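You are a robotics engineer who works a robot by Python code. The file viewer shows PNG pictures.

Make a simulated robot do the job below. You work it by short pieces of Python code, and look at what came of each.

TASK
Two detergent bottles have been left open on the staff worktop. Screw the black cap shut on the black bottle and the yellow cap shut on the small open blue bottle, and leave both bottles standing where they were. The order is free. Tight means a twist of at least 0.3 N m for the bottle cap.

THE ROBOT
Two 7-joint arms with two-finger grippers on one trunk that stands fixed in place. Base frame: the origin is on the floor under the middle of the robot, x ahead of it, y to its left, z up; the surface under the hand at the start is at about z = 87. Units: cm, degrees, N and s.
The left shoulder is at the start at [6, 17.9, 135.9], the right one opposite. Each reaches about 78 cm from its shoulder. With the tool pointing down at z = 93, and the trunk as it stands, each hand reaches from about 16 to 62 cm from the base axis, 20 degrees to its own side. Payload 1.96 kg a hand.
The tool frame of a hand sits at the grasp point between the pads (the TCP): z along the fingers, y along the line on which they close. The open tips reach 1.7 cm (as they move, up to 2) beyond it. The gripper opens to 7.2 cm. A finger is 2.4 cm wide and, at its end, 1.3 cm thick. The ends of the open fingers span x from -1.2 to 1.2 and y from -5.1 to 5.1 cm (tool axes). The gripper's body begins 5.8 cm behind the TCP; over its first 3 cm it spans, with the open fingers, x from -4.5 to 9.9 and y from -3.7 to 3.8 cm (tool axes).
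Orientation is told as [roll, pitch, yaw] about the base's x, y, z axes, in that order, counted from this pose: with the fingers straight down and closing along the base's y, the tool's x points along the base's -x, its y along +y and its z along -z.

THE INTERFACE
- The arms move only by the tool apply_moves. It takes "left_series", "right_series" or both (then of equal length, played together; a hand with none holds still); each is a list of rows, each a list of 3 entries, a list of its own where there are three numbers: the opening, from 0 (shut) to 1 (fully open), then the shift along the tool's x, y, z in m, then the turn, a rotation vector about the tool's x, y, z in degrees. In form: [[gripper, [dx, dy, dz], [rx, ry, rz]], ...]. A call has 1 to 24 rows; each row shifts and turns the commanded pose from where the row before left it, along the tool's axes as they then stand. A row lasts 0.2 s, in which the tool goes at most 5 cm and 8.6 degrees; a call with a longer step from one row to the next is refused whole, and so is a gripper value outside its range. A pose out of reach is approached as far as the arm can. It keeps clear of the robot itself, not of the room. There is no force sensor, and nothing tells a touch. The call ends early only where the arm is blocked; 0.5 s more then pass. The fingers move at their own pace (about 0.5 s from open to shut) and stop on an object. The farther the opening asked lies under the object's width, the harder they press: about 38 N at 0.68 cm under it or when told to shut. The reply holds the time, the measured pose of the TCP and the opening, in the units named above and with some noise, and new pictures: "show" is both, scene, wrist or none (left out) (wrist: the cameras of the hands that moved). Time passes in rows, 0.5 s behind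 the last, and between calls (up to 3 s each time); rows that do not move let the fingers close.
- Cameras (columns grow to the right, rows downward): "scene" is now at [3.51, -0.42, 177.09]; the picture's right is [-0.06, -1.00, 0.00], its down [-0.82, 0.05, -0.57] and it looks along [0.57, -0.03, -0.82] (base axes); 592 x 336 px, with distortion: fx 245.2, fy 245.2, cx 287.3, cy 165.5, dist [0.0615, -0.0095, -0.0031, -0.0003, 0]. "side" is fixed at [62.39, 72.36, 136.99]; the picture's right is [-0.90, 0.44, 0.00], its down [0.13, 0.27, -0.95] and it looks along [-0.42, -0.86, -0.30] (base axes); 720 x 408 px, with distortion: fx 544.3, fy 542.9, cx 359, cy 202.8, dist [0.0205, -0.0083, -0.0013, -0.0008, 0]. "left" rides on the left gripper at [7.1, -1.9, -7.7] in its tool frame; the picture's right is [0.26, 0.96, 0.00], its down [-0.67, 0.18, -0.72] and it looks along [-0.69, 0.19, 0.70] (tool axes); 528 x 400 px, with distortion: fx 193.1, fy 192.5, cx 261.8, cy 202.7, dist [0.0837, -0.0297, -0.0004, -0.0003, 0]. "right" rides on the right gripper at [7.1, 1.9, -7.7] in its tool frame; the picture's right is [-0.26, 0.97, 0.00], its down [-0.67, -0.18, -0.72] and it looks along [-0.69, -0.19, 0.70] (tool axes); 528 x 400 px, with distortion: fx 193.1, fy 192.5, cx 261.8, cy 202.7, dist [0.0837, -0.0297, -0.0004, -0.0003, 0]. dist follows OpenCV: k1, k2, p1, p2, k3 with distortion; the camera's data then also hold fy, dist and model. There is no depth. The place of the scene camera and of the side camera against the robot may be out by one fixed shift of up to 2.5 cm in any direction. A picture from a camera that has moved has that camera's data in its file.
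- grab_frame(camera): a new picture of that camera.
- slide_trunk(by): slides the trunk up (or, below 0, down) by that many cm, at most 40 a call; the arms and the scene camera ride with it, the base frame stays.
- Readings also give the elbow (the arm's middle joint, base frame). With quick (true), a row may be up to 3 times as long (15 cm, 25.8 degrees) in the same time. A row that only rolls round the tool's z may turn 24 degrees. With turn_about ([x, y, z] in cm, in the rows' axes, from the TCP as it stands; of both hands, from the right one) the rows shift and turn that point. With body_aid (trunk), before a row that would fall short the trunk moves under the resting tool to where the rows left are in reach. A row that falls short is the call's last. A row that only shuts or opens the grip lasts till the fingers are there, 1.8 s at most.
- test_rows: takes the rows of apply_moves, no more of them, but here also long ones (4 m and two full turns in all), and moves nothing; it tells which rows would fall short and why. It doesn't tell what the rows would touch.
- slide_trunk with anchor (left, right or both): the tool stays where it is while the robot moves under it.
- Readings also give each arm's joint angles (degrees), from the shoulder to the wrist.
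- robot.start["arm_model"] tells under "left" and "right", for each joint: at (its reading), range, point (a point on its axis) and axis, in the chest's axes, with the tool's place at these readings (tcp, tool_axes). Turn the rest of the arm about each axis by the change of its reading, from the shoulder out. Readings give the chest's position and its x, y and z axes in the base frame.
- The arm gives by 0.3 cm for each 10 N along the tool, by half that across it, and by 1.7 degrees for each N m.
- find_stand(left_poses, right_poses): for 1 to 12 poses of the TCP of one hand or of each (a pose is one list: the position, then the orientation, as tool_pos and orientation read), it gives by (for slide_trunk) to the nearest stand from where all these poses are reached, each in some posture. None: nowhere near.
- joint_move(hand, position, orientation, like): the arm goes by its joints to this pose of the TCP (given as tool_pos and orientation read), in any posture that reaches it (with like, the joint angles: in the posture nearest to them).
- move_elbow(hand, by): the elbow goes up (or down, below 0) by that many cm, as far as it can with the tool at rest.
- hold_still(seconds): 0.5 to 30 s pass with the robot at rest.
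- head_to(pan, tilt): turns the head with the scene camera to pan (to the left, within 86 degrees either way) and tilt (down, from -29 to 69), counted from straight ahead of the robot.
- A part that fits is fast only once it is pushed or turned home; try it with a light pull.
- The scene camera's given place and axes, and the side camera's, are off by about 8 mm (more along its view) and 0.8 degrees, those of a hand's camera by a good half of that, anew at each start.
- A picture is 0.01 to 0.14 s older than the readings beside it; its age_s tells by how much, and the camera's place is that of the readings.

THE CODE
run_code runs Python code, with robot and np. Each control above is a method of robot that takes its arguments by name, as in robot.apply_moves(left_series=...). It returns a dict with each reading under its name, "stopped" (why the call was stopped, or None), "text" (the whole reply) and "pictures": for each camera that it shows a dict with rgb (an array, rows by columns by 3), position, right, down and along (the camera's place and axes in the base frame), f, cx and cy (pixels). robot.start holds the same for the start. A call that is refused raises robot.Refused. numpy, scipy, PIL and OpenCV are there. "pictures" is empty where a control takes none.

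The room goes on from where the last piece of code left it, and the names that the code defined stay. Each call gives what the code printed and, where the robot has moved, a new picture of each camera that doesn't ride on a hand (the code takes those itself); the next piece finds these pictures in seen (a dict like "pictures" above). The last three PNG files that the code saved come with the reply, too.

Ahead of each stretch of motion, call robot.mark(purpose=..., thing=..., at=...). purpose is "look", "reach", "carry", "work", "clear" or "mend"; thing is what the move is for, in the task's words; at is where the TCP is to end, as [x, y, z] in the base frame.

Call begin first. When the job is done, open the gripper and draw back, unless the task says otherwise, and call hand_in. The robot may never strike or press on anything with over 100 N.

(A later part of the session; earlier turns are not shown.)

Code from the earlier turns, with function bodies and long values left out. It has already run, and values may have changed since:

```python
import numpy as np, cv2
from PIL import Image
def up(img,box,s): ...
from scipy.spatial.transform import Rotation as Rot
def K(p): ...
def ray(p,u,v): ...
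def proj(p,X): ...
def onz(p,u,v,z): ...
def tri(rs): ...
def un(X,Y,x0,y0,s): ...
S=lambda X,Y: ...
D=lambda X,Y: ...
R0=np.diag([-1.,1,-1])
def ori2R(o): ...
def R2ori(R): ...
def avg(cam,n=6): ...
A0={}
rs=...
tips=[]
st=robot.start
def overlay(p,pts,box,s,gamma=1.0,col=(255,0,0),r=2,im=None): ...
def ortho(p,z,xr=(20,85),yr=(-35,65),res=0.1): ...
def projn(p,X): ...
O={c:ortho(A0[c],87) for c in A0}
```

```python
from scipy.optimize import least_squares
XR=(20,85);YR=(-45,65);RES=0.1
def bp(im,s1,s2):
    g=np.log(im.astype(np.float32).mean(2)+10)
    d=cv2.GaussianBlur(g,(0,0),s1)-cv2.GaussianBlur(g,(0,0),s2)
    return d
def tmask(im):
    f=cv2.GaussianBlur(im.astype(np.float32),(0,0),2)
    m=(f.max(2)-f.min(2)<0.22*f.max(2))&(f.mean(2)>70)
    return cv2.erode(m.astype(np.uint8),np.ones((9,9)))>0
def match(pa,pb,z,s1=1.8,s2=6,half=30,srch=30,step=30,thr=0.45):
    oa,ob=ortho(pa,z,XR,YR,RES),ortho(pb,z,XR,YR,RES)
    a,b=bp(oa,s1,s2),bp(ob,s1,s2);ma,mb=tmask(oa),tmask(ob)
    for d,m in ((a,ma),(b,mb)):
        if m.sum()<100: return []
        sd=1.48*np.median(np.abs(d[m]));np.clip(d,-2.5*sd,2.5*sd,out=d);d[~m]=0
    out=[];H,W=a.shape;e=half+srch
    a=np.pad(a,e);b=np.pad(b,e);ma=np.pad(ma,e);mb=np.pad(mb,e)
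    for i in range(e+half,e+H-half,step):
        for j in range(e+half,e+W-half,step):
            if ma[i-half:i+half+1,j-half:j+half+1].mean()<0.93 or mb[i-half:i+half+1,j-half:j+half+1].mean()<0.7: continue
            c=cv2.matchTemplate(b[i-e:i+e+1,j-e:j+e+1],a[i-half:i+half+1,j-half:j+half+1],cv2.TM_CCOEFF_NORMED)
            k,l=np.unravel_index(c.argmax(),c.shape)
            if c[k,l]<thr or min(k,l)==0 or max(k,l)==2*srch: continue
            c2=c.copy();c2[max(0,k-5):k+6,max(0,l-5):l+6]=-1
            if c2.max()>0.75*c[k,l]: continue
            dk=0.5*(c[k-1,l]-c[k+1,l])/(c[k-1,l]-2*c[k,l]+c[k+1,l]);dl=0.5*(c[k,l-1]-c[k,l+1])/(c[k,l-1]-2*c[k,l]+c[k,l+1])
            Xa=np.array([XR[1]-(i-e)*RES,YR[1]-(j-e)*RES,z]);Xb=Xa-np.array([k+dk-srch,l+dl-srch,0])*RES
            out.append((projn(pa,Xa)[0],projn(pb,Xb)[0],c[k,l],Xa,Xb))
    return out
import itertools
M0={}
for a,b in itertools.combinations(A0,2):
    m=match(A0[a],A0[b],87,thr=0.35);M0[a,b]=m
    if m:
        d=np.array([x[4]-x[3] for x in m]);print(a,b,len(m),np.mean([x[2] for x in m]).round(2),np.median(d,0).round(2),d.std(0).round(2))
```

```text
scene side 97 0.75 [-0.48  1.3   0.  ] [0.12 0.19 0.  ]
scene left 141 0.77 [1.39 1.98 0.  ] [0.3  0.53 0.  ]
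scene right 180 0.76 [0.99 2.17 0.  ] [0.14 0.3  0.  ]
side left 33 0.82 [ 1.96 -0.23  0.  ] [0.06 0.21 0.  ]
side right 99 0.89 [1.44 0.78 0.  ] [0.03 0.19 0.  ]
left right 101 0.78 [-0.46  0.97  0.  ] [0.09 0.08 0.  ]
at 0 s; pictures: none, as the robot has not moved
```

```python
CAMS=['scene','side','left','right']
def basis(p):
    B=np.stack([p['right'],p['down'],p['along']],1);U,_,Vt=np.linalg.svd(B);return U@Vt
def corr(p,x):
    # x: 3 shift (camera axes, cm), 3 turn (camera axes, deg)
    B=p.get('B');
    if B is None: B=p['B']=basis(p)
    q=dict(p);B2=B@Rot.from_rotvec(np.radians(x[3:6])).as_matrix()
    q['position']=p['position']+B@x[:3];q['right'],q['down'],q['along']=B2.T;q['B']=B2
    return q
def nrm(p,uv):
    return cv2.undistortPointsIter(np.array(uv,float).reshape(-1,1,2),K(p),np.array(p['dist'],float),None,None,(3,100,1e-9))[:,0]
def rays(p,n): 
    d=n[:,:1]*p['right']+n[:,1:]*p['down']+p['along'];return d/np.linalg.norm(d,axis=1,keepdims=True)
V={c+'0':A0[c] for c in CAMS}
for c in CAMS:
    for h in ('left','right'):
        A0[c][h+'_p']=np.array(st[h+'_tool_pos']);A0[c][h+'_R']=ori2R(st[h+'_orientation'])
TIES=[]
def addtie(a,b,m):
    if len(m)>=4: TIES.append((a,b,nrm(V[a],[x[0] for x in m]),nrm(V[b],[x[1] for x in m])))
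for (a,b),m in M0.items(): addtie(a+'0',b+'0',m)
PTS={'blue':[('scene0',S(438,362)),('side0',D(608,386)),('left0',un(551,278,0,0,4))],
     'black':[('scene0',S(675,296)),('side0',D(345,176))]}
# gripper features: name -> list of (view, hand, sign of y, uv, sigma px)
L=lambda X,Y:un(X,Y,100,100,3);Rr=lambda X,Y:un(X-840,Y,130,100,3)
GF={'hinge':[('left0','left',-1,L(198,523),1),('left0','left',1,L(667,572),1),('right0','right',-1,Rr(975,578),1),('right0','right',1,Rr(1438,527),1)],
    'tip':[('left0','left',-1,L(178,109),1.5),('left0','left',1,L(705,232),1.5),('right0','right',-1,Rr(966,233),1.5),('right0','right',1,Rr(1490,110),1.5)],
    'tipc':[('side0','right',-1,un(205,462,180,0,7),2),('side0','right',1,un(335,482,180,0,7),2),('side0','left',-1,un(195,425,380,90,7),2),('side0','left',1,un(625,555,380,90,7),2)],
    'tipe':[('scene0','right',1,un(175,486,260,80,9),1),('scene0','right',-1,un(500,472,260,80,9),1),('scene0','left',-1,un(648,497,90,130,9),1.5)]}
GP={'hinge':([1.2,2,-4.5],[1,1,1]),'tip':([.7,4.7,1.7],[.3,.4,.2]),'tipc':([0,4.7,1.7],[.1,.4,.2]),'tipe':([1.1,4.7,1.4],[.2,.4,.3])}
def solve(verbose=True,x0=None):
    gn=list(GF);pn=list(PTS);vn=list(V)
    def unpack(x):
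        C={c:x[6*i:6*i+6] for i,c in enumerate(CAMS)};k=25
        G={g:x[k+3*i:k+3*i+3] for i,g in enumerate(gn)};k+=3*len(gn)
        Q={g:x[k+3*i:k+3*i+3] for i,g in enumerate(pn)};k+=3*len(pn)
        E={v:x[k+6*i:k+6*i+6] for i,v in enumerate(vn)}
        return C,x[24],G,Q,E
    def res(x,parts=False):
        C,z,G,Q,E=unpack(x);W={v:corr(V[v],C[V[v]['cam']]+E[v]) for v in V};r={}
        r['prior']=np.concatenate([C[c]/(np.array([1.3]*3+[.5]*3) if c in('scene','side') else np.array([.3]*3+[.3]*3)) for c in CAMS]+[[(z-87)/0.5]]+[E[v]/np.array([.03]*3+[.06]*3) for v in vn])
        for a,b,na,nb in TIES:
            da,db=rays(W[a],na),rays(W[b],nb);oa,ob=W[a]['position'],W[b]['position']
            ta=(z-oa[2])/da[:,2];tb=(z-ob[2])/db[:,2]
            e=(oa+da*ta[:,None]-ob-db*tb[:,None])[:,:2]
            r[a,b]=(e/(0.0012*np.hypot(ta,tb)[:,None])/max(1,np.sqrt(len(na)/30))).ravel()
        for g in gn:
            r[g]=np.concatenate([(projn(W[v],V[v][h+'_p']+V[v][h+'_R']@(G[g]*[1,s,1]))[0]-uv)/sg for v,h,s,uv,sg in GF[g]]+[(G[g]-GP[g][0])/GP[g][1]])
        for g in pn:
            r[g]=np.concatenate([(projn(W[v],Q[g])[0]-uv)/0.7 for v,uv in PTS[g]])
        return r if parts else np.concatenate(list(r.values()))
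    x=np.concatenate([np.concatenate([CAL[c] for c in CAMS]),[87]]+[GP[g][0] for g in gn]+[tri([ray(V[v],*uv) for v,uv in PTS[g]])[0] for g in pn]+[np.zeros(6*len(vn))])
    s=least_squares(res,x,loss='soft_l1',f_scale=2.0,max_nfev=40)
    C,z,G,Q,E=unpack(s.x);sd=np.sqrt(np.diag(np.linalg.inv(s.jac.T@s.jac)));Cs,zs,Gs,Qs,_=unpack(sd)
    if verbose:
        for c in CAMS: print(c,C[c].round(2),'sd',Cs[c].round(2))
        print('z',round(z,2),round(zs,2));print({g:G[g].round(2) for g in G})
        for g in Q: print(g,Q[g].round(2),Qs[g].round(2))
        print({k:round(float(np.sqrt(np.mean(v**2))),1) for k,v in res(s.x,True).items()})
    return C,z,Q,{v:corr(V[v],C[V[v]['cam']]+E[v]) for v in V}
CAL={c:np.zeros(6) for c in CAMS}
CAL,ZT,Q,W=solve()
for z in (ZT+2,ZT+2.5,ZT+3): print(z,'ycap',onz(W['scene0'],*S(622,594),z),'kcap',onz(W['scene0'],*S(821,585),z))
```

```text
scene [-0.85 -0.87 -0.59 -0.11 -0.77 -0.04] sd [0.22 0.27 0.21 0.17 0.14 0.13]
side [-0.59  1.36 -0.64  0.27 -0.2   0.5 ] sd [0.21 0.2  0.32 0.1  0.17 0.09]
left [0.43 0.01 0.05 0.31 0.28 0.11] sd [0.06 0.13 0.15 0.14 0.11 0.11]
right [ 0.27  0.05  0.27  0.22 -0.15 -0.24] sd [0.08 0.13 0.15 0.16 0.12 0.12]
z 86.99 0.22
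{'hinge': array([ 0.84,  2.56, -5.  ]), 'tip': array([1.16, 4.95, 1.73]), 'tipc': array([-0.02,  4.67,  1.57]), 'tipe': array([1.15, 4.55, 1.48])}
blue [ 39.17  21.5  108.27] [0.14 0.09 0.2 ]
black [ 41.91   6.51 110.3 ] [0.17 0.22 0.21]
{'prior': 0.5, ('scene0', 'side0'): 0.1, ('scene0', 'left0'): 0.1, ('scene0', 'right0'): 0.4, ('side0', 'left0'): 0.1, ('side0', 'right0'): 0.1, ('left0', 'right0'): 0.1, 'hinge': 0.3, 'tip': 0.5, 'tipc': 0.5, 'tipe': 0.3, 'blue': 0.6, 'black': 0.6}
88.9867328765207 ycap [30.11298511 11.94979955 88.98673288] kcap [29.99183069 -2.26261214 88.98673288]
89.4867328765207 ycap [29.96608934 11.88502286 89.48673288] kcap [29.84561493 -2.24761821 89.48673288]
89.9867328765207 ycap [29.81919357 11.82024617 89.98673288] kcap [29.69939917 -2.23262428 89.98673288]
at 0 s; pictures: none, as the robot has not moved
```

```python
L4=lambda X,Y:un(X,Y,0,0,4)
for n,s_,l_ in (('apex',(408,457),(246,162)),('c1',(316,552),(338,266)),('c2',(468,505),(257,62)),('c3',(327,760),(455,228))):
    print(n,tri([ray(W['side0'],*D(*s_)),ray(W['left0'],*L4(*l_))]))
def prof(view,c,pts,conv):
    p=W[view];o=p['position'];n=np.array([c[0]-o[0],c[1]-o[1],0]);n/=np.linalg.norm(n);t=np.array([n[1],-n[0],0])
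    for q in pts:
        o,d=ray(p,*conv(*q));X=o+d*((c-o)@n)/(d@n);print(q,'lat %.2f z %.2f'%((X-c)@t,X[2]))
print('black');prof('side0',Q['black'],[(301,178),(389,176),(301,215),(285,235),(405,225),(222,355),(483,330),(239,490),(476,470),(233,640),(240,780)],D)
print('blue');prof('side0',Q['blue'],[(559,390),(657,386),(560,428),(546,445),(672,440),(484,545),(742,595),(731,730),(744,850)],D)
print('black scene');prof('scene0',Q['black'],[(642,325),(720,320),(660,430),(735,430)],S)
def bottle(c,yaw,prof,n=2.6,N=60):
    t=np.linspace(0,2*np.pi,N,endpoint=False);out=[]
    for z,a,b,e in prof:
        x=a*np.sign(np.cos(t))*np.abs(np.cos(t))**(2/e);y=b*np.sign(np.sin(t))*np.abs(np.sin(t))**(2/e)
        cy,sy=np.cos(np.radians(yaw)),np.sin(np.radians(yaw))
        out.append(np.stack([c[0]+cy*x-sy*y,c[1]+sy*x+cy*y,np.full(N,z)],1))
    return np.concatenate(out)
pk=bottle(Q['black'],3,[(87.6,4.5,2.2,3),(98,4.1,2,3),(103.5,4.6,2.2,3),(110.3,1.55,1.55,2)])
pb=bottle(Q['blue'],-70,[(87.6,4.2,2.1,3),(97,3.8,1.9,3),(102,4.3,2.1,3),(108.3,1.45,1.45,2)])
pp=np.vstack([pk,pb])
Image.fromarray(overlay(W['scene0'],pp,(195,170,295,250),12,0.7,r=1)).save('a.png')
Image.fromarray(overlay(W['left0'],pp,(0,0,230,110),7,0.7,r=1)).save('b.png')
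Image.fromarray(overlay(W['side0'],pp,(240,215,410,408),5,0.7,r=1)).save('c.png')
```

```text
apex (array([ 40.98,   9.2 , 100.7 ]), [0.06, 0.06])
c1 (array([44.47,  9.42, 98.07]), [0.06, 0.06])
c2 (array([38.67,  8.7 , 98.04]), [0.04, 0.04])
c3 (array([44.55,  9.68, 90.05]), [0.1, 0.1])
black
(301, 178) lat -1.43 z 110.30
(389, 176) lat 1.51 z 110.19
(301, 215) lat -1.51 z 108.97
(285, 235) lat -2.08 z 108.27
(405, 225) lat 1.98 z 108.37
(222, 355) lat -4.46 z 104.00
(483, 330) lat 4.52 z 104.25
(239, 490) lat -4.20 z 98.79
(476, 470) lat 4.11 z 98.84
(233, 640) lat -4.78 z 92.83
(240, 780) lat -4.88 z 86.99
blue
(559, 390) lat -1.43 z 108.20
(657, 386) lat 1.38 z 108.28
(560, 428) lat -1.43 z 106.99
(546, 445) lat -1.84 z 106.46
(672, 440) lat 1.80 z 106.55
(484, 545) lat -3.73 z 103.23
(742, 595) lat 3.86 z 101.41
(731, 730) lat 3.55 z 96.77
(744, 850) lat 3.96 z 92.48
black scene
(642, 325) lat -2.28 z 107.80
(720, 320) lat 2.74 z 106.48
(660, 430) lat -2.72 z 91.13
(735, 430) lat 2.90 z 88.33
at 0 s; pictures: a.png, b.png, c.png
```

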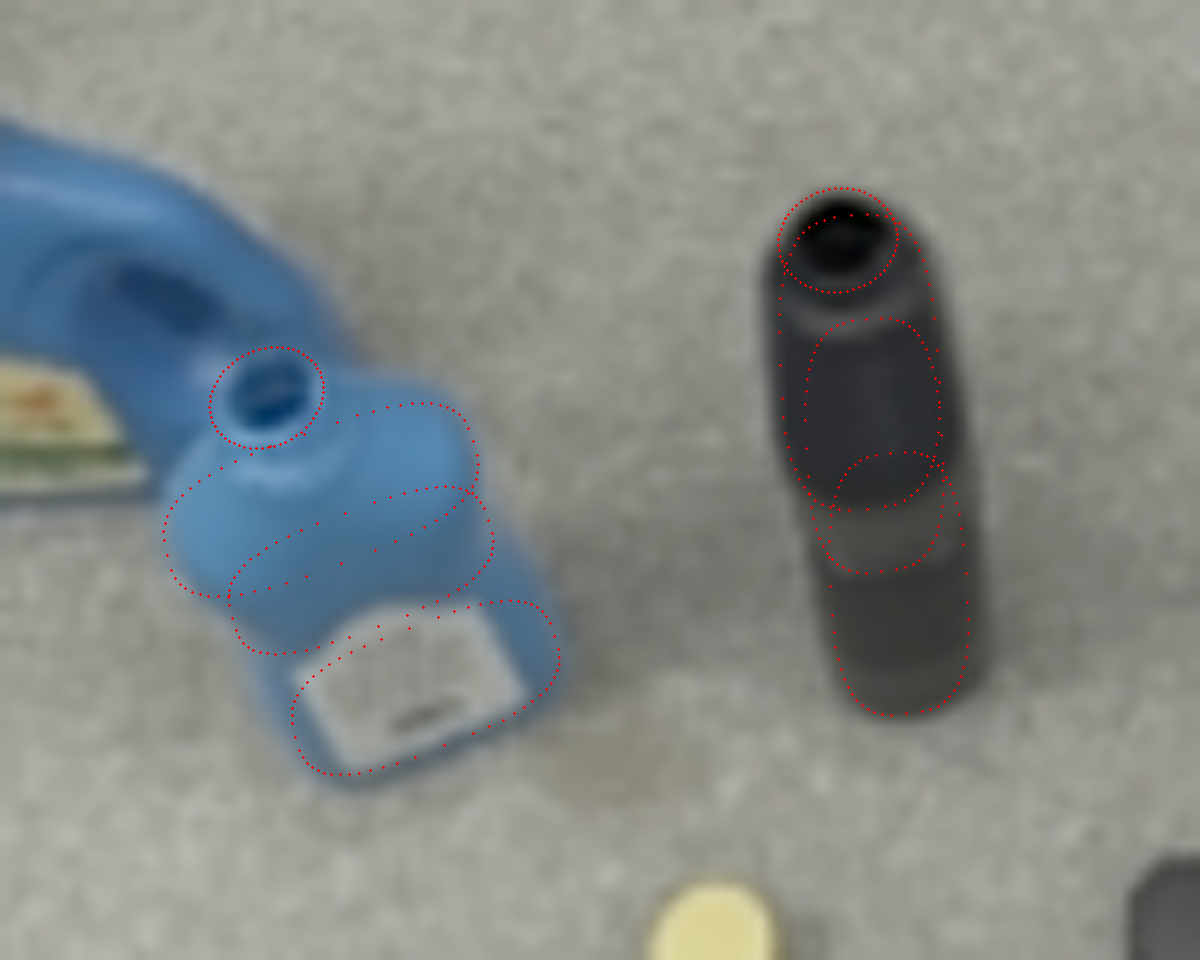

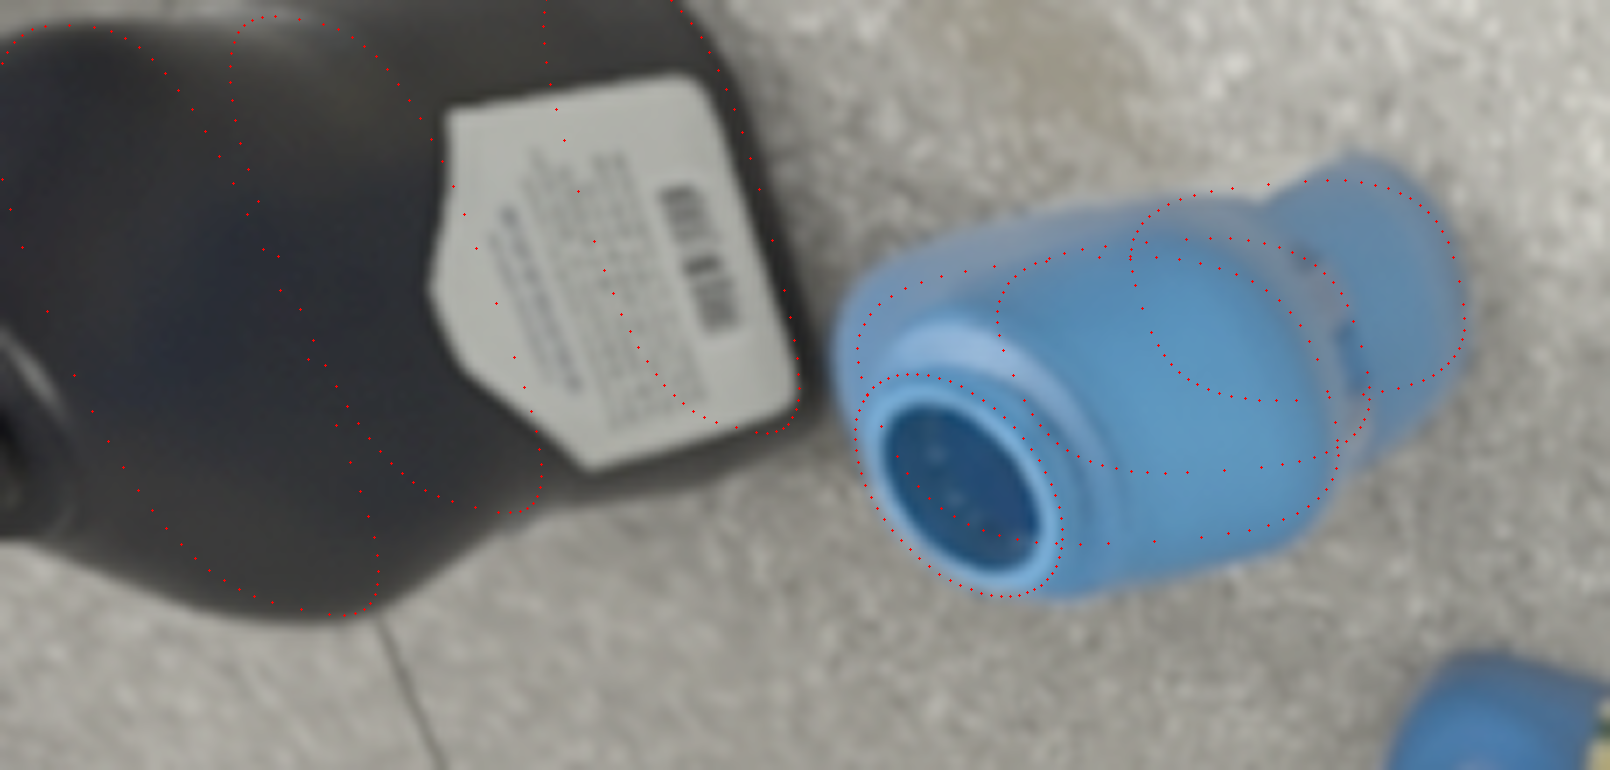

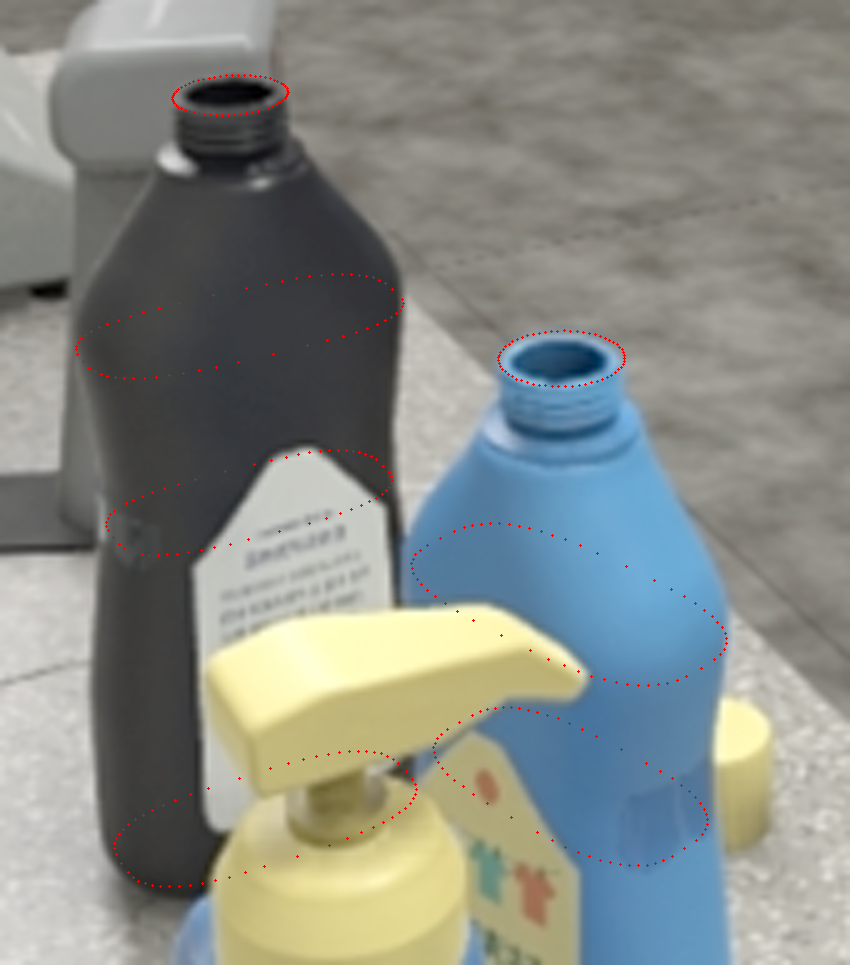

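```python
AM=st['arm_model'];CH_p=np.array(st['chest position']);CH_R=np.array(st['chest axes']).T
def fk(h,q,dz=0,full=False):
    m=AM[h];R=np.eye(3);t=np.zeros(3);pts=[];axs=[]
    for i in range(7):
        a=np.array(m['axis'][i]);a=a/np.linalg.norm(a);p=np.array(m['point'][i])
        pts.append(R@p+t);axs.append(R@a)
        Ri=Rot.from_rotvec(a*np.radians(q[i]-m['at'][i])).as_matrix()
        t=R@(p-Ri@p)+t;R=R@Ri
    c=CH_p+[0,0,dz]
    p=c+CH_R@(R@np.array(m['tcp'])+t);Rt=CH_R@R@np.array(m['tool_axes']).T
    if full: return p,Rt,c+np.array(pts)@CH_R.T,np.array(axs)@CH_R.T
    return p,Rt
def ik(h,p,R,q0,dz=0,it=60,cen=0.0):
    q=np.array(q0,float);rg=np.array(AM[h]['range'])
    for _ in range(it):
        pp,RR,pts,ax=fk(h,q,dz,True)
        e=np.r_[(p-pp),20*Rot.from_matrix(R@RR.T).as_rotvec()]
        if np.linalg.norm(e)<0.01: break
        J=np.vstack([np.cross(ax,pp-pts).T,20*ax.T])
        free=np.ones(7,bool)
        for _ in range(3):
            Jf=J*free;dq=np.degrees(Jf.T@np.linalg.solve(Jf@Jf.T+1.0*np.eye(6),e))
            bad=((q+dq<rg[:,0]+1)&(dq<0))|((q+dq>rg[:,1]-1)&(dq>0))
            if not (bad&free).any(): break
            free&=~bad
        dq*=min(1,15/max(1e-9,np.abs(dq).max()));q=np.clip(q+dq,rg[:,0]+1,rg[:,1]-1)
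    return q,np.linalg.norm(e)
def postures(h,p,R,n=60,dz=0):
    rg=np.array(AM[h]['range']);rng=np.random.default_rng(0);out=[]
    for _ in range(n):
        q,e=ik(h,p,R,rng.uniform(rg[:,0],rg[:,1]),dz)
        if e<0.05: out.append((min((q-rg[:,0]).min(),(rg[:,1]-q).min()),q,fk(h,q,dz,True)[2][3]))
    out.sort(key=lambda x:-x[0]);return out
np.set_printoptions(suppress=True,linewidth=160)
for h in ('left','right'): print(fk(h,st[h+'_joint angles']))
print('ycap top/bot');prof('side0',np.array([29.9,11.9,89]),[(772,722),(770,825),(735,700),(735,848)],lambda X,Y:un(X,Y,240,215,5))
print('pump',tri([ray(W['scene0'],*S(258,197)),ray(W['left0'],*L4(924,738))]),tri([ray(W['side0'],*D(627,640)),ray(W['left0'],*L4(952,580))]))
for name,h,c,yaw in (('blue','left',Q['blue'],-70),('black','left',Q['black'],7),('black','right',Q['black'],7)):
  for t in (15,30):
    R=ori2R([0,-(90-t),yaw]);p=np.array([c[0],c[1],98])-1.3*np.array([np.cos(np.radians(yaw)),np.sin(np.radians(yaw)),0])
    o=postures(h,p,R,40);print(name,h,t,len(o))
    for m,q,e in o[:10:2]: print('   ',round(m),q.round(0),e.round(0))
```

```text
(array([ 36.97747634,  34.66902915, 127.10884264]), array([[-1.00000447, -0.00025084,  0.00037428],
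       [-0.00025314,  1.00000027,  0.0001441 ],
       [-0.00037426,  0.00014425, -1.00000479]]))
(array([ 46.48282468,  -3.51690907, 133.43886172]), array([[-1.00000518,  0.00114514, -0.00016707],
       [ 0.00114113,  1.00000101,  0.00096325],
       [ 0.00016625,  0.00095906, -1.00000494]]))
ycap top/bot
(772, 722) lat 1.72 z 90.36
(770, 825) lat 1.69 z 86.84
(735, 700) lat 0.63 z 91.08
(735, 848) lat 0.66 z 86.02
pump (array([ 51.07,  33.89, 110.39]), [0.02, 0.02]) (array([ 44.74,  33.86, 108.58]), [0.12, 0.12])
blue left 15 8
    41 [  49.   88.   10.   85. -123.  -70.   11.] [ 24.  38. 133.]
    34 [  55.   90.   15.   85. -130.  -66.   14.] [ 22.  40. 133.]
    27 [ 27.  89. -13.  85. -97. -88.   4.] [ 30.  31. 133.]
    24 [ 99. 125.  60.  85. 140. -61.  67.] [  5.  39. 119.]
blue left 30 12
    51 [  35.   78.   -2.   96. -108.  -63.    6.] [ 28.  33. 138.]
    51 [  37.   78.    1.   96. -110.  -61.    7.] [ 28.  34. 138.]
    50 [  33.   78.   -3.   96. -106.  -65.    5.] [ 29.  33. 138.]
    41 [ 22.  80. -14.  96. -95. -74.   4.] [ 31.  29. 137.]
    29 [  9.  84. -27.  96. -83. -86.   4.] [ 33.  24. 135.]
black left 15 11
    23 [ 58. 132.  39. 110. -46. -85. -72.] [ 17.  32. 116.]
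    16 [ 71. 139.  36. 110. -53. -78. -78.] [ 13.  32. 114.]
    15 [-114.  116.  -38.  110.  -86.   22. -141.] [ -2.  -4. 121.]
    12 [-117.  118.  -38.  110.   97.  -20.   39.] [ -2.  -3. 121.]
    3 [115. 152.  16. 110. -70. -56. -90.] [  3.  27. 111.]
black left 30 11
    30 [ -7.  82.  20. 117.  24. -84. -12.] [ 33.  13. 136.]
    29 [ -1.  85.  24. 117.  20. -86. -18.] [ 33.  16. 135.]
    26 [-103.  105.  -40.  117. -137.   23. -105.] [  2.  -7. 126.]
    23 [ -92.   96.  -35.  117. -130.   32. -124.] [  7.  -9. 130.]
    20 [ -88.   93.  -33.  117. -129.   35. -128.] [  9.  -9. 131.]
black right 15 9
    46 [-67.  87. -11. 100.  55. -69.  13.] [ 17.   7. 134.]
    19 [ -1. 105.  38. 100.  -5. -96. -41.] [ 31. -15. 126.]
    13 [ 41. 142.  52. 100. -48. -77. -79.] [ 19. -25. 113.]
    8 [-121.  119.  -47.  100.  -80.   18. -151.] [ -3.   3. 121.]
    4 [ 54. 151.  49. 100. -56. -69. -86.] [ 15. -25. 111.]
black right 30 13
    40 [-40.  77.   9. 107.  37. -68.  -5.] [ 26.   0. 139.]
    40 [-58.  77.  -6. 107.  45. -58.   8.] [ 21.   5. 139.]
    26 [ -97.   93.  -38.  107. -128.   29. -137.] [  5.   9. 132.]
    17 [ 40. 138.  57. 107. -27. -77. -89.] [ 21. -26. 114.]
    13 [ 43. 142.  57. 107. -29. -75. -92.] [ 19. -26. 114.]
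at 0 s; pictures: none, as the robot has not moved
```

```python
from scipy.spatial.transform import Slerp,RotationSpline
from scipy.interpolate import CubicSpline,PchipInterpolator
print('scanner',tri([ray(W['scene0'],*S(985,372)),ray(W['side0'],*D(285,108))]))
print('cup',onz(W['left0'],*un(920,255,0,0,3),87.2))
print([r['pictures']['right']['position'] for r in rs],[r['pictures']['right']['right'] for r in rs])
def sdbox(Pn,c,hs,yaw=0):
    Rz=Rot.from_euler('z',yaw,degrees=True).as_matrix();d=np.abs((Pn-c)@Rz)-hs
    return np.linalg.norm(np.maximum(d,0),axis=1)+np.minimum(d.max(1),0)
def sdcyl(Pn,c,r,z1):
    d=np.stack([np.linalg.norm(Pn[:,:2]-c[:2],axis=1)-r,Pn[:,2]-z1],1)
    return np.linalg.norm(np.maximum(d,0),axis=1)+np.minimum(d.max(1),0)
def sdbottle(Pn,c,yaw,a,top):
    return np.minimum.reduce([sdbox(Pn,[c[0],c[1],(87+top-5.5)/2],[a-1.5,1.2,(top-5.5-87)/2-1.5],yaw)-1.5,sdbox(Pn,[c[0],c[1],top-5],[1.7,0.9,0.3],yaw)-1.5,sdcyl(Pn,c,2,top-1.7),sdcyl(Pn,c,1.5,top)])
cB=np.array([39.17,21.5,108.27]);cK=np.array([41.91,6.51,110.3])
OBS={'table':lambda P_:sdbox(P_,[52,0,85],[30,70,2]),
 'blue':lambda P_:sdbottle(P_,cB,-70,4.5,108.3),'black':lambda P_:sdbottle(P_,cK,7,4.9,110.3),
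 'pump':lambda P_:np.minimum(sdbox(P_,[50,33,95],[3.5,7,8]),sdbox(P_,[48,34,107],[3.6,2.3,3.6])),
 'scanner':lambda P_:sdbox(P_,[38.5,-13,95.5],[4,3.6,8.5],-20),'cup':lambda P_:sdcyl(P_,np.array([40,45]),2.8,92.5),
 'kcap':lambda P_:sdcyl(P_,np.array([29.6,-2.2]),1.8,90.5)}
def handpts(h,w):
    pts=[];sg=-1 if h=='left' else 1
    for s in (-1,1):
        for t in np.linspace(0,1,6):
            for x in (-.5,.5): pts.append([x,s*((1-t)*2.9+t*(w/2*1.12+0.7)),-5*(1-t)+1.1*t,0.75])
    for x in np.linspace(-3.5,3,5):
        for y in np.linspace(-2.8,2.8,4):
            for z in (-6.8,-9): pts.append([x,y,z,1])
    for x in (6.5,8.9):
        for y in (-1,1):
            for z in (-7.5,-10): pts.append([x,sg*1.9+y,z,1.1])
    pts.append([6,sg*1.5,-12,1.5])
    for z in (-12.5,-15): pts.append([0,0,z,4.2])
    pts.append([0,0,-18.8,5.2])
    return np.array(pts)
def spheres(h,q=None,p=None,R=None,w=7.2,dz=0):
    out=[]
    if q is not None:
        p2,R2,pts,ax=fk(h,q,dz,True)
        if p is None: p,R=p2,R2
        for t in np.linspace(0,1,7): out+= [np.r_[pts[1]*(1-t)+pts[3]*t,6.5],np.r_[pts[3]*(1-t)+pts[5]*t,4.8]]
    hp=handpts(h,w);hp=np.c_[hp[:,:3]@R.T+p,hp[:,3]]
    return np.vstack([hp]+out)
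def clear(sp): return {k:float((f(sp[:,:3])-sp[:,3]).min()) for k,f in OBS.items()}
def clearpath(sps):
    cs=[clear(s) for s in sps];return {k:(round(min(c[k] for c in cs),1),int(np.argmin([c[k] for c in cs]))) for k in OBS}
def armarm(a,b): return float((np.linalg.norm(a[:,None,:3]-b[None,:,:3],axis=2)-a[:,3:]-b[:,3]).min())
def rows_from(p,R,poses,grips):
    rows=[]
    for (p2,R2),g in zip(poses,grips):
        rows.append([float(g),(R.T@(p2-p)/100).tolist(),np.degrees(Rot.from_matrix(R.T@R2).as_rotvec()).tolist()]);p,R=p2,R2
    return rows
def path(wps,n,ease=0.5):
    # wps: list of (u,pos,euler); smooth curve, eased at both ends
    u=np.array([w[0] for w in wps],float);u/=u[-1]
    fp=PchipInterpolator(u,np.array([w[1] for w in wps],float));fo=PchipInterpolator(u,np.array([w[2] for w in wps],float))
    t=np.arange(1,n+1)/n;s=t-ease*np.sin(2*np.pi*t)/(2*np.pi)
    return [(fp(x),ori2R(fo(x))) for x in s]
def mx(rows): return round(max(np.linalg.norm(r[1]) for r in rows)*100,2),round(max(np.linalg.norm(r[2]) for r in rows),2)
def follow(h,q,poses,dz=0):
    qs=[]
    for p,R in poses:
        q,e=ik(h,p,R,q,dz);qs.append((q,e))
    return qs
qL=np.array(st['left_joint angles']);qR=np.array(st['right_joint angles'])
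pL=np.array(st['left_tool_pos']);pR=np.array(st['right_tool_pos'])
RL=ori2R(st['left_orientation']);RR_=ori2R(st['right_orientation'])
T=20;oB=[0,-(90-T),-70];zB=ori2R(oB)[:,2];uB=np.array([np.cos(np.radians(-70)),np.sin(np.radians(-70)),0])
holdB=np.r_[cB[:2],97.5]-1.0*uB;preB=holdB-7.5*zB;print(holdB,preB)
print('hold',clear(spheres('left',None,holdB,ori2R(oB))),'\npre',clear(spheres('left',None,preB,ori2R(oB))))
pl=path([(0,pL,[0,0,0]),(0.6,[34,35,110],[0,-48,-40]),(1,preB,oB)],18)
rl=rows_from(pL,RL,pl,[1]*18);print(mx(rl));print(robot.test_rows(left_series=rl)['text'])
for q,e in follow('left',qL,pl): print(q.round(0),round(e,2))
pr=path([(0,pR,[0,0,0]),(0.55,[31,6,120],[0,0,35]),(1,[29.7,11.8,99],[0,0,60])],18)
rr=rows_from(pR,RR_,pr,[1]*18);print(mx(rr));print(robot.test_rows(right_series=rr)['text'])
fr=follow('right',qR,pr)
for q,e in fr[::2]+fr[-1:]: print(q.round(0),round(e,2),fk('right',q,0,True)[2][3].round(0))
print(clearpath([spheres('right',q) for q,e in fr]))
```

```text
scanner (array([ 37.94, -13.13, 106.2 ]), [0.1, 0.1])
cup [39.49778082 45.94543592 87.2       ]
[array([ 39.69,  -1.7 , 141.15]), array([ 39.69,  -1.7 , 141.15]), array([ 39.69,  -1.7 , 141.15]), array([ 39.69,  -1.7 , 141.15]), array([ 39.69,  -1.7 , 141.15]), array([ 39.69,  -1.7 , 141.15])] [array([0.2642, 0.9645, 0.0005]), array([0.2642, 0.9645, 0.0005]), array([0.2642, 0.9645, 0.0005]), array([0.2642, 0.9645, 0.0005]), array([0.2642, 0.9645, 0.0005]), array([0.2642, 0.9645, 0.0005])]
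[38.82797986 22.43969262 97.5       ] [ 36.41752632  29.06235928 100.06515107]
hold {'table': 3.6018867499479312, 'blue': 0.19408560104331052, 'black': 10.663250381978914, 'pump': 3.2703464161873628, 'scanner': 27.213129194112263, 'cup': 7.97739089721522, 'kcap': 21.117155268111716} 
pre {'table': 6.167037824890452, 'blue': 2.9695639169591486, 'black': 17.700748326679605, 'pump': 4.180956430254565, 'scanner': 33.996835656688305, 'cup': 6.380001872258681, 'kcap': 27.77167276602984}
(np.float64(2.28), np.float64(8.26))
left hand would fall short: row 18 (row 18: joint 6 at its end (1 is at the shoulder); short by 1.1 cm and 4.0 degrees; another posture of the arm reaches the last pose; with body_aid the robot looks for a place from which the rows are in reach)
[ 27.   9.  -3. 120.   2.  49. -33.] 0.0
[ 28.   9.  -3. 123.   5.  44. -38.] 0.0
[ 30.   8.  -2. 126.   9.  39. -45.] 0.0
[ 33.   8.  -1. 129.  17.  34. -57.] 0.01
[ 38.  10.   1. 133.  29.  29. -75.] 0.0
[ 47.  13.   5. 135.  46.  26. -99.] 0.0
[  56.   19.   11.  136.   61.   27. -124.] 0.0
[  63.   27.   13.  134.   69.   31. -143.] 0.0
[  67.   35.   14.  130.   70.   36. -154.] 0.0
[  69.   44.   13.  125.   66.   42. -160.] 0.01
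[  69.   52.   12.  118.   62.   47. -163.] 0.0
[  69.   59.   12.  112.   57.   52. -164.] 0.0
[  73.   66.   17.  107.   48.   52. -161.] 0.0
[  76.   73.   22.  102.   39.   53. -157.] 0.0
[  78.   79.   26.   97.   29.   54. -153.] 0.0
[  84.   86.   34.   93.   15.   54. -144.] 0.0
[  89.   94.   41.   92.    0.   54. -135.] 0.39
[  85.   92.   38.   90.    6.   54. -140.] 1.44
(np.float64(3.34), np.float64(5.02))
every row is in reach
[  32.   39.   74.   93.  141.  -77. -135.] 0.0 [ 23. -25. 156.]
[  35.   38.   77.  100.  142.  -74. -135.] 0.0 [ 22. -25. 157.]
[  36.   36.   81.  109.  142.  -69. -135.] 0.0 [ 21. -25. 157.]
[  32.   36.   81.  118.  139.  -63. -133.] 0.0 [ 22. -24. 157.]
[  21.   40.   74.  122.  132.  -56. -132.] 0.0 [ 24. -21. 156.]
[   9.   48.   63.  120.  122.  -51. -132.] 0.0 [ 27. -18. 153.]
[  -1.   57.   54.  116.  112.  -47. -132.] 0.0 [ 30. -15. 149.]
[  -7.   65.   48.  110.  105.  -44. -134.] 0.0 [ 31. -12. 145.]
[ -11.   71.   44.  105.  101.  -42. -135.] 0.0 [ 31. -10. 142.]
[ -13.   74.   43.  103.  100.  -41. -136.] 0.0 [ 31. -10. 141.]
{'table': (10.1, 17), 'blue': (5.8, 17), 'black': (2.3, 14), 'pump': (17.0, 17), 'scanner': (14.4, 12), 'cup': (30.0, 17), 'kcap': (11.8, 17)}
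at 0 s; pictures: scene, side
```

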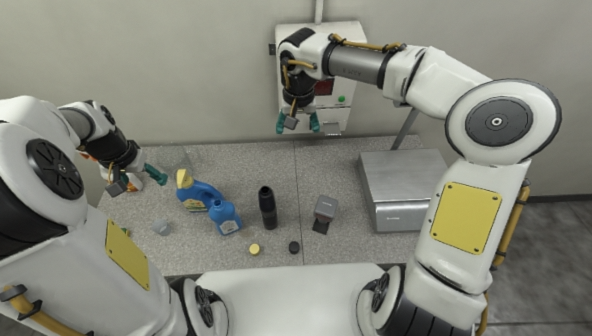

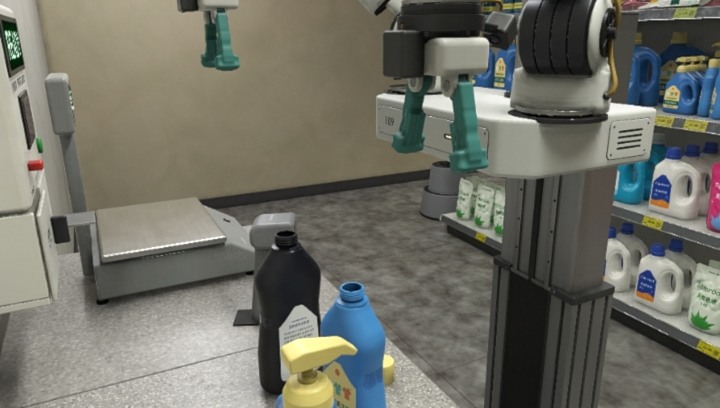

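```python
OBS['scanner']=lambda P_:sdbox(P_,[38,-13.1,96.6],[4,3.6,9.6],-20)
preB=holdB-8.5*zB
for seed in ([35,78,-2,96,-108,-63,6],[50,85,12,92,-122,-64,12],[65,90,25,92,-140,-60,20]):
    qt,e=ik('left',preB,ori2R(oB),seed);print(qt.round(1),e,fk('left',qt,0,True)[2][3].round(0))
    qs=[qL+(qt-qL)*t for t in np.linspace(0,1,21)]
    print(np.array([np.r_[fk('left',q)[0],R2ori(fk('left',q)[1])] for q in qs[::2]]).round(0))
    print(clearpath([spheres('left',q) for q in qs]))
```

```text
[  44.1   81.3   -6.3   86.4 -116.6  -80.9    8.6] 0.00036251887754150007 [ 25.  37. 137.]
[[ 37.  35. 127.   0.  -0.   0.]
 [ 39.  41. 124.  12.  -4.  -3.]
 [ 42.  45. 122.  22.  -8.  -9.]
 [ 45.  48. 120.  30. -12. -19.]
 [ 48.  50. 117.  34. -15. -30.]
 [ 50.  49. 114.  36. -20. -41.]
 [ 50.  47. 110.  36. -26. -53.]
 [ 49.  43. 106.  33. -34. -63.]
 [ 46.  38. 103.  27. -44. -72.]
 [ 42.  34. 101.  19. -57. -76.]
 [ 36.  30. 100.   0. -70. -70.]]
{'table': (6.5, 20), 'blue': (2.8, 19), 'black': (18.6, 20), 'pump': (-1.5, 17), 'scanner': (35.0, 20), 'cup': (4.1, 18), 'kcap': (28.7, 20)}
[  54.8   81.2    5.3   86.4 -128.9  -73.1   13.8] 0.0002185818742058766 [ 22.  40. 137.]
[[ 37.  35. 127.   0.  -0.   0.]
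 [ 39.  41. 124.  12.  -3.  -3.]
 [ 42.  45. 122.  22.  -6. -10.]
 [ 45.  49. 120.  29. -10. -19.]
 [ 47.  50. 117.  33. -14. -29.]
 [ 49.  49. 113.  34. -19. -41.]
 [ 49.  46. 109.  33. -26. -51.]
 [ 48.  43. 106.  30. -34. -61.]
 [ 46.  38. 103.  24. -45. -69.]
 [ 42.  34. 101.  16. -57. -74.]
 [ 36.  30. 100.   0. -70. -70.]]
{'table': (6.5, 20), 'blue': (2.9, 19), 'black': (18.6, 20), 'pump': (-1.7, 17), 'scanner': (35.0, 20), 'cup': (4.2, 18), 'kcap': (28.7, 20)}
[  67.2   83.9   18.8   86.5 -145.3  -65.6   22.4] 0.0002073888813344879 [ 18.  43. 135.]
[[ 37.  35. 127.   0.  -0.   0.]
 [ 39.  41. 124.  12.  -2.  -3.]
 [ 41.  46. 122.  22.  -4. -10.]
 [ 44.  49. 119.  28.  -8. -19.]
 [ 46.  50. 115.  31. -12. -29.]
 [ 48.  49. 112.  31. -19. -40.]
 [ 48.  46. 108.  29. -26. -50.]
 [ 47.  42. 105.  26. -36. -59.]
 [ 45.  38. 103.  21. -47. -66.]
 [ 41.  34. 101.  13. -59. -71.]
 [ 36.  30. 100.   0. -70. -70.]]
{'table': (6.5, 20), 'blue': (2.9, 19), 'black': (18.6, 20), 'pump': (-1.7, 17), 'scanner': (35.0, 20), 'cup': (4.3, 18), 'kcap': (28.7, 20)}
at 0 s; pictures: none, as the robot has not moved
```

```python
for pv,ov in (([34,36,117],[0,-55,-55]),([33,35,116],[0,-60,-62]),([33,35,118],[0,-70,-45]),([33,36,114],[0,-65,-55])):
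  for seed in ([45,60,0,110,-100,-60,0],):
    pv=np.array(pv,float);qt,e=ik('left',pv,ori2R(ov),seed);print(pv,ov,qt.round(1),round(e,2),fk('left',qt,0,True)[2][3].round(0))
    qs=[qL+(qt-qL)*t for t in np.linspace(0,1,21)]
    print(np.array([fk('left',q)[0] for q in qs[::4]]).round(0).tolist())
    print(clearpath([spheres('left',q) for q in qs]),'arm',min(armarm(spheres('left',q),spheres('right',qR)) for q in qs))
    pl=path([(0,pv,ov),(0.6,[34.5,33.5,105],[0,-67,-68]),(1,preB,oB)],9);f=follow('left',qt,pl)
    print(f[-1][0].round(0),clearpath([spheres('left',q) for q,e in f]))
```

```text
[ 34.  36. 117.] [0, -55, -55] [  47.5   39.7  -11.4  115.7 -119.5  -72.5   21.8] 0.0 [ 19.  33. 154.]
[[37.0, 35.0, 127.0], [39.0, 45.0, 125.0], [42.0, 50.0, 124.0], [44.0, 49.0, 122.0], [42.0, 43.0, 118.0], [34.0, 36.0, 117.0]]
{'table': (25.9, 20), 'blue': (13.7, 19), 'black': (26.6, 0), 'pump': (6.9, 16), 'scanner': (41.5, 20), 'cup': (22.5, 16), 'kcap': (41.1, 20)} arm 22.70925421020403
[  48.   81.   -2.   86. -121.  -78.   10.] {'table': (6.5, 8), 'blue': (3.7, 8), 'black': (18.6, 8), 'pump': (3.7, 6), 'scanner': (35.0, 8), 'cup': (6.4, 8), 'kcap': (28.7, 8)}
[ 33.  35. 116.] [0, -60, -62] [  48.7   44.9  -10.6  112.4 -123.   -78.3   17.3] 0.0 [ 20.  34. 153.]
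[[37.0, 35.0, 127.0], [40.0, 46.0, 125.0], [43.0, 51.0, 124.0], [45.0, 49.0, 121.0], [42.0, 42.0, 117.0], [33.0, 35.0, 116.0]]
{'table': (23.9, 20), 'blue': (13.0, 19), 'black': (26.3, 19), 'pump': (5.8, 16), 'scanner': (40.9, 20), 'cup': (20.6, 19), 'kcap': (40.0, 20)} arm 22.70923600551386
[  48.   81.   -2.   86. -121.  -78.   10.] {'table': (6.5, 8), 'blue': (3.7, 8), 'black': (18.6, 8), 'pump': (3.6, 6), 'scanner': (35.0, 8), 'cup': (6.4, 8), 'kcap': (28.7, 8)}
[ 33.  35. 118.] [0, -70, -45] [  56.9   42.6   -7.1  121.2 -110.3  -79.8   14.5] 0.0 [ 17.  36. 153.]
[[37.0, 35.0, 127.0], [39.0, 45.0, 124.0], [41.0, 50.0, 122.0], [42.0, 49.0, 120.0], [40.0, 43.0, 117.0], [33.0, 35.0, 118.0]]
{'table': (24.1, 20), 'blue': (13.2, 19), 'black': (25.8, 20), 'pump': (7.1, 15), 'scanner': (40.5, 20), 'cup': (21.5, 18), 'kcap': (40.5, 20)} arm 22.709179843817324
[  48.   81.   -2.   86. -121.  -78.   10.] {'table': (6.5, 8), 'blue': (3.7, 8), 'black': (18.6, 8), 'pump': (3.6, 6), 'scanner': (35.0, 8), 'cup': (6.4, 8), 'kcap': (28.7, 8)}
[ 33.  36. 114.] [0, -65, -55] [  53.3   50.7   -9.   110.9 -117.3  -79.4   14.5] 0.0 [ 19.  37. 150.]
[[37.0, 35.0, 127.0], [39.0, 46.0, 124.0], [43.0, 51.0, 122.0], [44.0, 50.0, 119.0], [41.0, 43.0, 115.0], [33.0, 36.0, 114.0]]
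{'table': (21.0, 20), 'blue': (12.6, 19), 'black': (26.1, 20), 'pump': (5.6, 16), 'scanner': (41.0, 20), 'cup': (18.4, 19), 'kcap': (39.3, 20)} arm 22.709189793402672
[  48.   81.   -2.   86. -121.  -78.   10.] {'table': (6.5, 8), 'blue': (3.7, 8), 'black': (18.6, 8), 'pump': (3.6, 6), 'scanner': (35.0, 8), 'cup': (6.4, 8), 'kcap': (28.7, 8)}
at 0 s; pictures: none, as the robot has not moved
```

```python
for ov in ([16,-30,-5],[20,-33,-8],[12,-30,-5]):
    pl=path([(0,pL,[0,0,0]),(0.35,[36,36,118],ov),(0.7,[34.5,34.5,108],[10,-56,-45]),(1,preB,oB)],22,0.4)
    rl=rows_from(pL,RL,pl,[1]*22);f=follow('left',qL,pl)
    print(ov,mx(rl),robot.test_rows(left_series=rl)['text'])
    print(np.array([q for q,e in f])[:,4:].round(0).T)
    print(f[-1][0].round(0),clearpath([spheres('left',q) for q,e in f]))
```

```text
[16, -30, -5] (np.float64(1.91), np.float64(11.04)) every row is in reach
[[  -0.   -1.   -2.   -3.   -5.   -5.   -2.   -1.   -9.  -23.  -42.  -66.  -94. -110. -119. -125. -129. -133. -136. -138. -140. -141.]
 [  48.   43.   37.   30.   23.   14.    5.   -5.  -15.  -23.  -28.  -27.  -28.  -35.  -42.  -47.  -52.  -56.  -59.  -62.  -65.  -67.]
 [ -28.  -27.  -27.  -26.  -25.  -24.  -28.  -32.  -30.  -28.  -26.  -21.   -6.    3.    8.   11.   13.   15.   17.   18.   19.   20.]]
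[  64.   83.   16.   86. -141.  -67.   20.] {'table': (6.5, 21), 'blue': (3.7, 21), 'black': (18.6, 21), 'pump': (3.6, 19), 'scanner': (35.0, 21), 'cup': (6.4, 21), 'kcap': (28.7, 21)}
[20, -33, -8] (np.float64(1.91), np.float64(10.58)) every row is in reach
[[  -1.   -2.   -4.   -7.  -10.  -16.  -19.  -20.  -28.  -38.  -49.  -63.  -75.  -85.  -91.  -96. -100. -103. -106. -108. -110. -112.]
 [  48.   41.   35.   27.   19.    9.   -2.  -13.  -23.  -36.  -48.  -56.  -62.  -67.  -71.  -74.  -76.  -78.  -80.  -82.  -83.  -85.]
 [ -28.  -26.  -25.  -22.  -19.  -13.  -11.  -11.   -6.   -4.   -5.   -4.   -3.   -2.   -1.    0.    2.    3.    4.    5.    6.    7.]]
[  40.   82.  -11.   86. -112.  -85.    7.] {'table': (6.5, 21), 'blue': (3.7, 21), 'black': (18.6, 21), 'pump': (3.6, 19), 'scanner': (35.0, 21), 'cup': (6.4, 21), 'kcap': (28.7, 21)}
[12, -30, -5] (np.float64(1.91), np.float64(10.45)) every row is in reach
[[   0.    0.    1.    1.    3.    7.   20.   34.   25.   13.   -1.  -13.  -20.  -24.  -25.  -25.  -25.  -25.  -25.  -12.   -4.   -4.]
 [  49.   44.   38.   32.   25.   17.    8.   -2.  -11.  -16.  -13.   -4.    8.   19.   27.   35.   42.   47.   52.   53.   53.   53.]
 [ -29.  -29.  -30.  -31.  -33.  -38.  -53.  -73.  -75.  -78.  -84.  -90.  -97. -102. -106. -110. -113. -115. -116. -127. -133. -133.]]
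[  91.   95.   43.   90.   -4.   53. -133.] {'table': (7.2, 21), 'blue': (3.5, 21), 'black': (18.8, 20), 'pump': (3.4, 21), 'scanner': (35.2, 20), 'cup': (6.4, 21), 'kcap': (29.1, 20)}
at 0 s; pictures: scene, side
```

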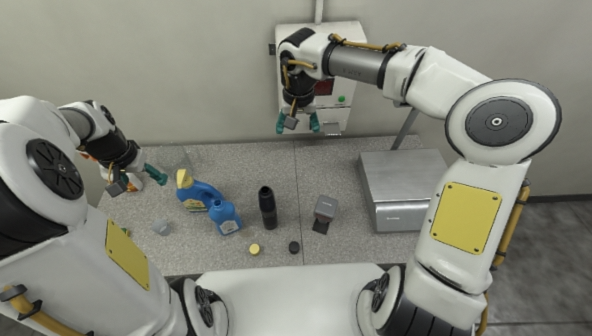

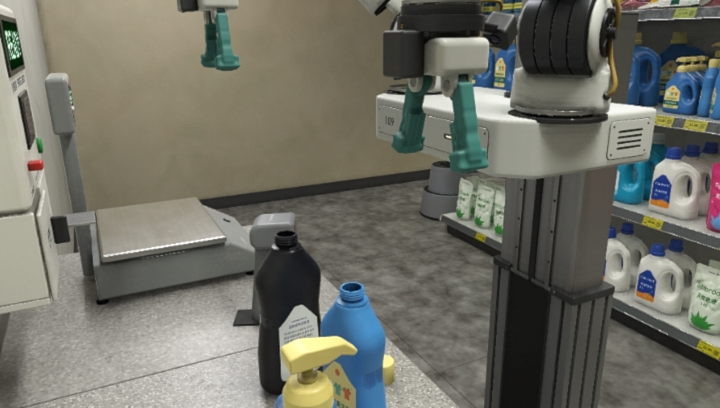

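```python
def path(wps,n,ease=0.4,wrot=0.45):
    u=np.array([w[0] for w in wps],float);u/=u[-1]
    Pp=np.array([w[1] for w in wps],float);Oo=np.array([w[2] for w in wps],float)
    fp=PchipInterpolator(u,Pp);fo=PchipInterpolator(u,Oo)
    g=np.linspace(0,1,400);ps=fp(g);rs_=Rot.from_euler('xyz',fo(g),degrees=True)
    ds=np.hypot(np.linalg.norm(np.diff(ps,axis=0),axis=1),wrot*np.degrees((rs_[:-1].inv()*rs_[1:]).magnitude()))+1e-9
    a=np.r_[0,np.cumsum(ds)];a/=a[-1]
    t=np.arange(1,n+1)/n;s=np.interp(t-ease*np.sin(2*np.pi*t)/(2*np.pi),a,g)
    return [(fp(x),ori2R(fo(x))) for x in s]
N=22
for ov in ([17,-30,-5],[20,-33,-8],[15,-31,-5]):
    pl=path([(0,pL,R2ori(RL)),(0.35,[36,36,118],ov),(0.7,[34.5,34.5,108],[10,-56,-45]),(1,preB,oB)],N,0.35)
    rl=rows_from(pL,RL,pl,[1]*N)
    ext=rows_from(*pl[-1],[(np.array([32,28,116.]),ori2R([0,-100,-60]))],[1])
    print(ov,mx(rl),robot.test_rows(left_series=rl+ext)['text'])
pl=path([(0,pL,R2ori(RL)),(0.35,[36,36,118],[18,-31,-6]),(0.7,[34.5,34.5,108],[10,-56,-45]),(1,preB,oB)],N,0.35)
rl=rows_from(pL,RL,pl,[1]*N);fl=follow('left',qL,pl)
pr=path([(0,pR,R2ori(RR_)),(0.55,[30.5,6,121],[0,0,40]),(1,[29.7,11.8,98],[0,0,75])],N)
rr=rows_from(pR,RR_,pr,np.interp(np.arange(N),[0,6,16],[1,1,0.8]));fr=follow('right',qR,pr)
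print(mx(rl),mx(rr),robot.test_rows(left_series=rl,right_series=rr)['text'])
print(clearpath([spheres('left',q) for q,e in fl]));print(clearpath([spheres('right',q,w=6) for q,e in fr]),fr[-1][0].round(0))
print(min(armarm(spheres('left',a[0]),spheres('right',b[0])) for a,b in zip(fl,fr)))
# later: pick, carry, twist
c1=path([(0,[29.7,11.8,98],[0,0,75]),(1,[29.7,11.8,89.7],[0,0,75])],5)+path([(0,[29.7,11.8,89.7],[0,0,75]),(.5,[29.2,13,108],[0,0,110]),(.8,[33,18,116],[0,0,260]),(1,[39.2,21.5,114],[0,0,370])],24)
f=follow('right',fr[-1][0],c1)
for q,e in f[4::4]: print(q.round(0),round(e,2),fk('right',q,0,True)[2][3].round(0))
print(clearpath([spheres('right',q,w=3.5) for q,e in f]))
qh=ik('left',holdB,ori2R(oB),fl[-1][0])[0];print(qh.round(0),[round(armarm(spheres('left',qh,w=5.4),spheres('right',q,w=3.5)),1) for q,e in f])
```

```text
[17, -30, -5] (np.float64(1.95), np.float64(8.09)) every row is in reach
[20, -33, -8] (np.float64(1.99), np.float64(8.14)) every row is in reach
[15, -31, -5] (np.float64(1.95), np.float64(7.95)) every row is in reach
(np.float64(1.98), np.float64(8.11)) (np.float64(2.85), np.float64(5.63)) every row is in reach
{'table': (6.5, 21), 'blue': (3.7, 21), 'black': (18.6, 21), 'pump': (3.6, 19), 'scanner': (35.0, 21), 'cup': (6.4, 21), 'kcap': (28.7, 21)}
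{'table': (9.1, 21), 'blue': (5.2, 21), 'black': (3.0, 17), 'pump': (16.6, 21), 'scanner': (13.7, 21), 'cup': (30.0, 21), 'kcap': (12.2, 21)} [ -12.   76.   43.  101.   98.  -42. -151.]
11.002781467256996
[ -18.   90.   37.   88.   93.  -37. -151.] 0.0 [ 31.  -8. 133.]
[  -9.   70.   49.  107.  102.  -46. -169.] 0.0 [ 31. -11. 143.]
[  -2.   77.   68.  122.   74.  -66. -169.] 11.39 [ 32. -14. 141.]
[ -14.   77.   68.  125.   74.  -66. -169.] 32.92 [ 31.  -8. 141.]
[ -24.   77.   68.  134.   74.  -66. -169.] 55.03 [ 29.  -4. 141.]
[ -24.   77.   72.  142.   74.  -66. -169.] 72.19 [ 29.  -4. 141.]
[ -12.   85.   78.   71.   99.  -81. -108.] 0.0 [ 32.  -9. 137.]
{'table': (0.9, 4), 'blue': (4.0, 28), 'black': (4.1, 4), 'pump': (8.6, 28), 'scanner': (13.1, 7), 'cup': (26.5, 28), 'kcap': (7.0, 4)}
[  43.   85.    5.   88. -116.  -68.    8.] [6.8, 5.6, 4.6, 4.3, 4.4, 4.8, 6.7, 7.1, 7.6, 10.0, 8.6, 6.3, 4.8, 3.3, 1.9, 0.7, 0.0, -1.1, -1.8, -1.7, -0.1, 0.9, 2.1, 2.0, 1.9, 5.6, 6.6, 7.6, 8.3]
at 0 s; pictures: scene, side
```

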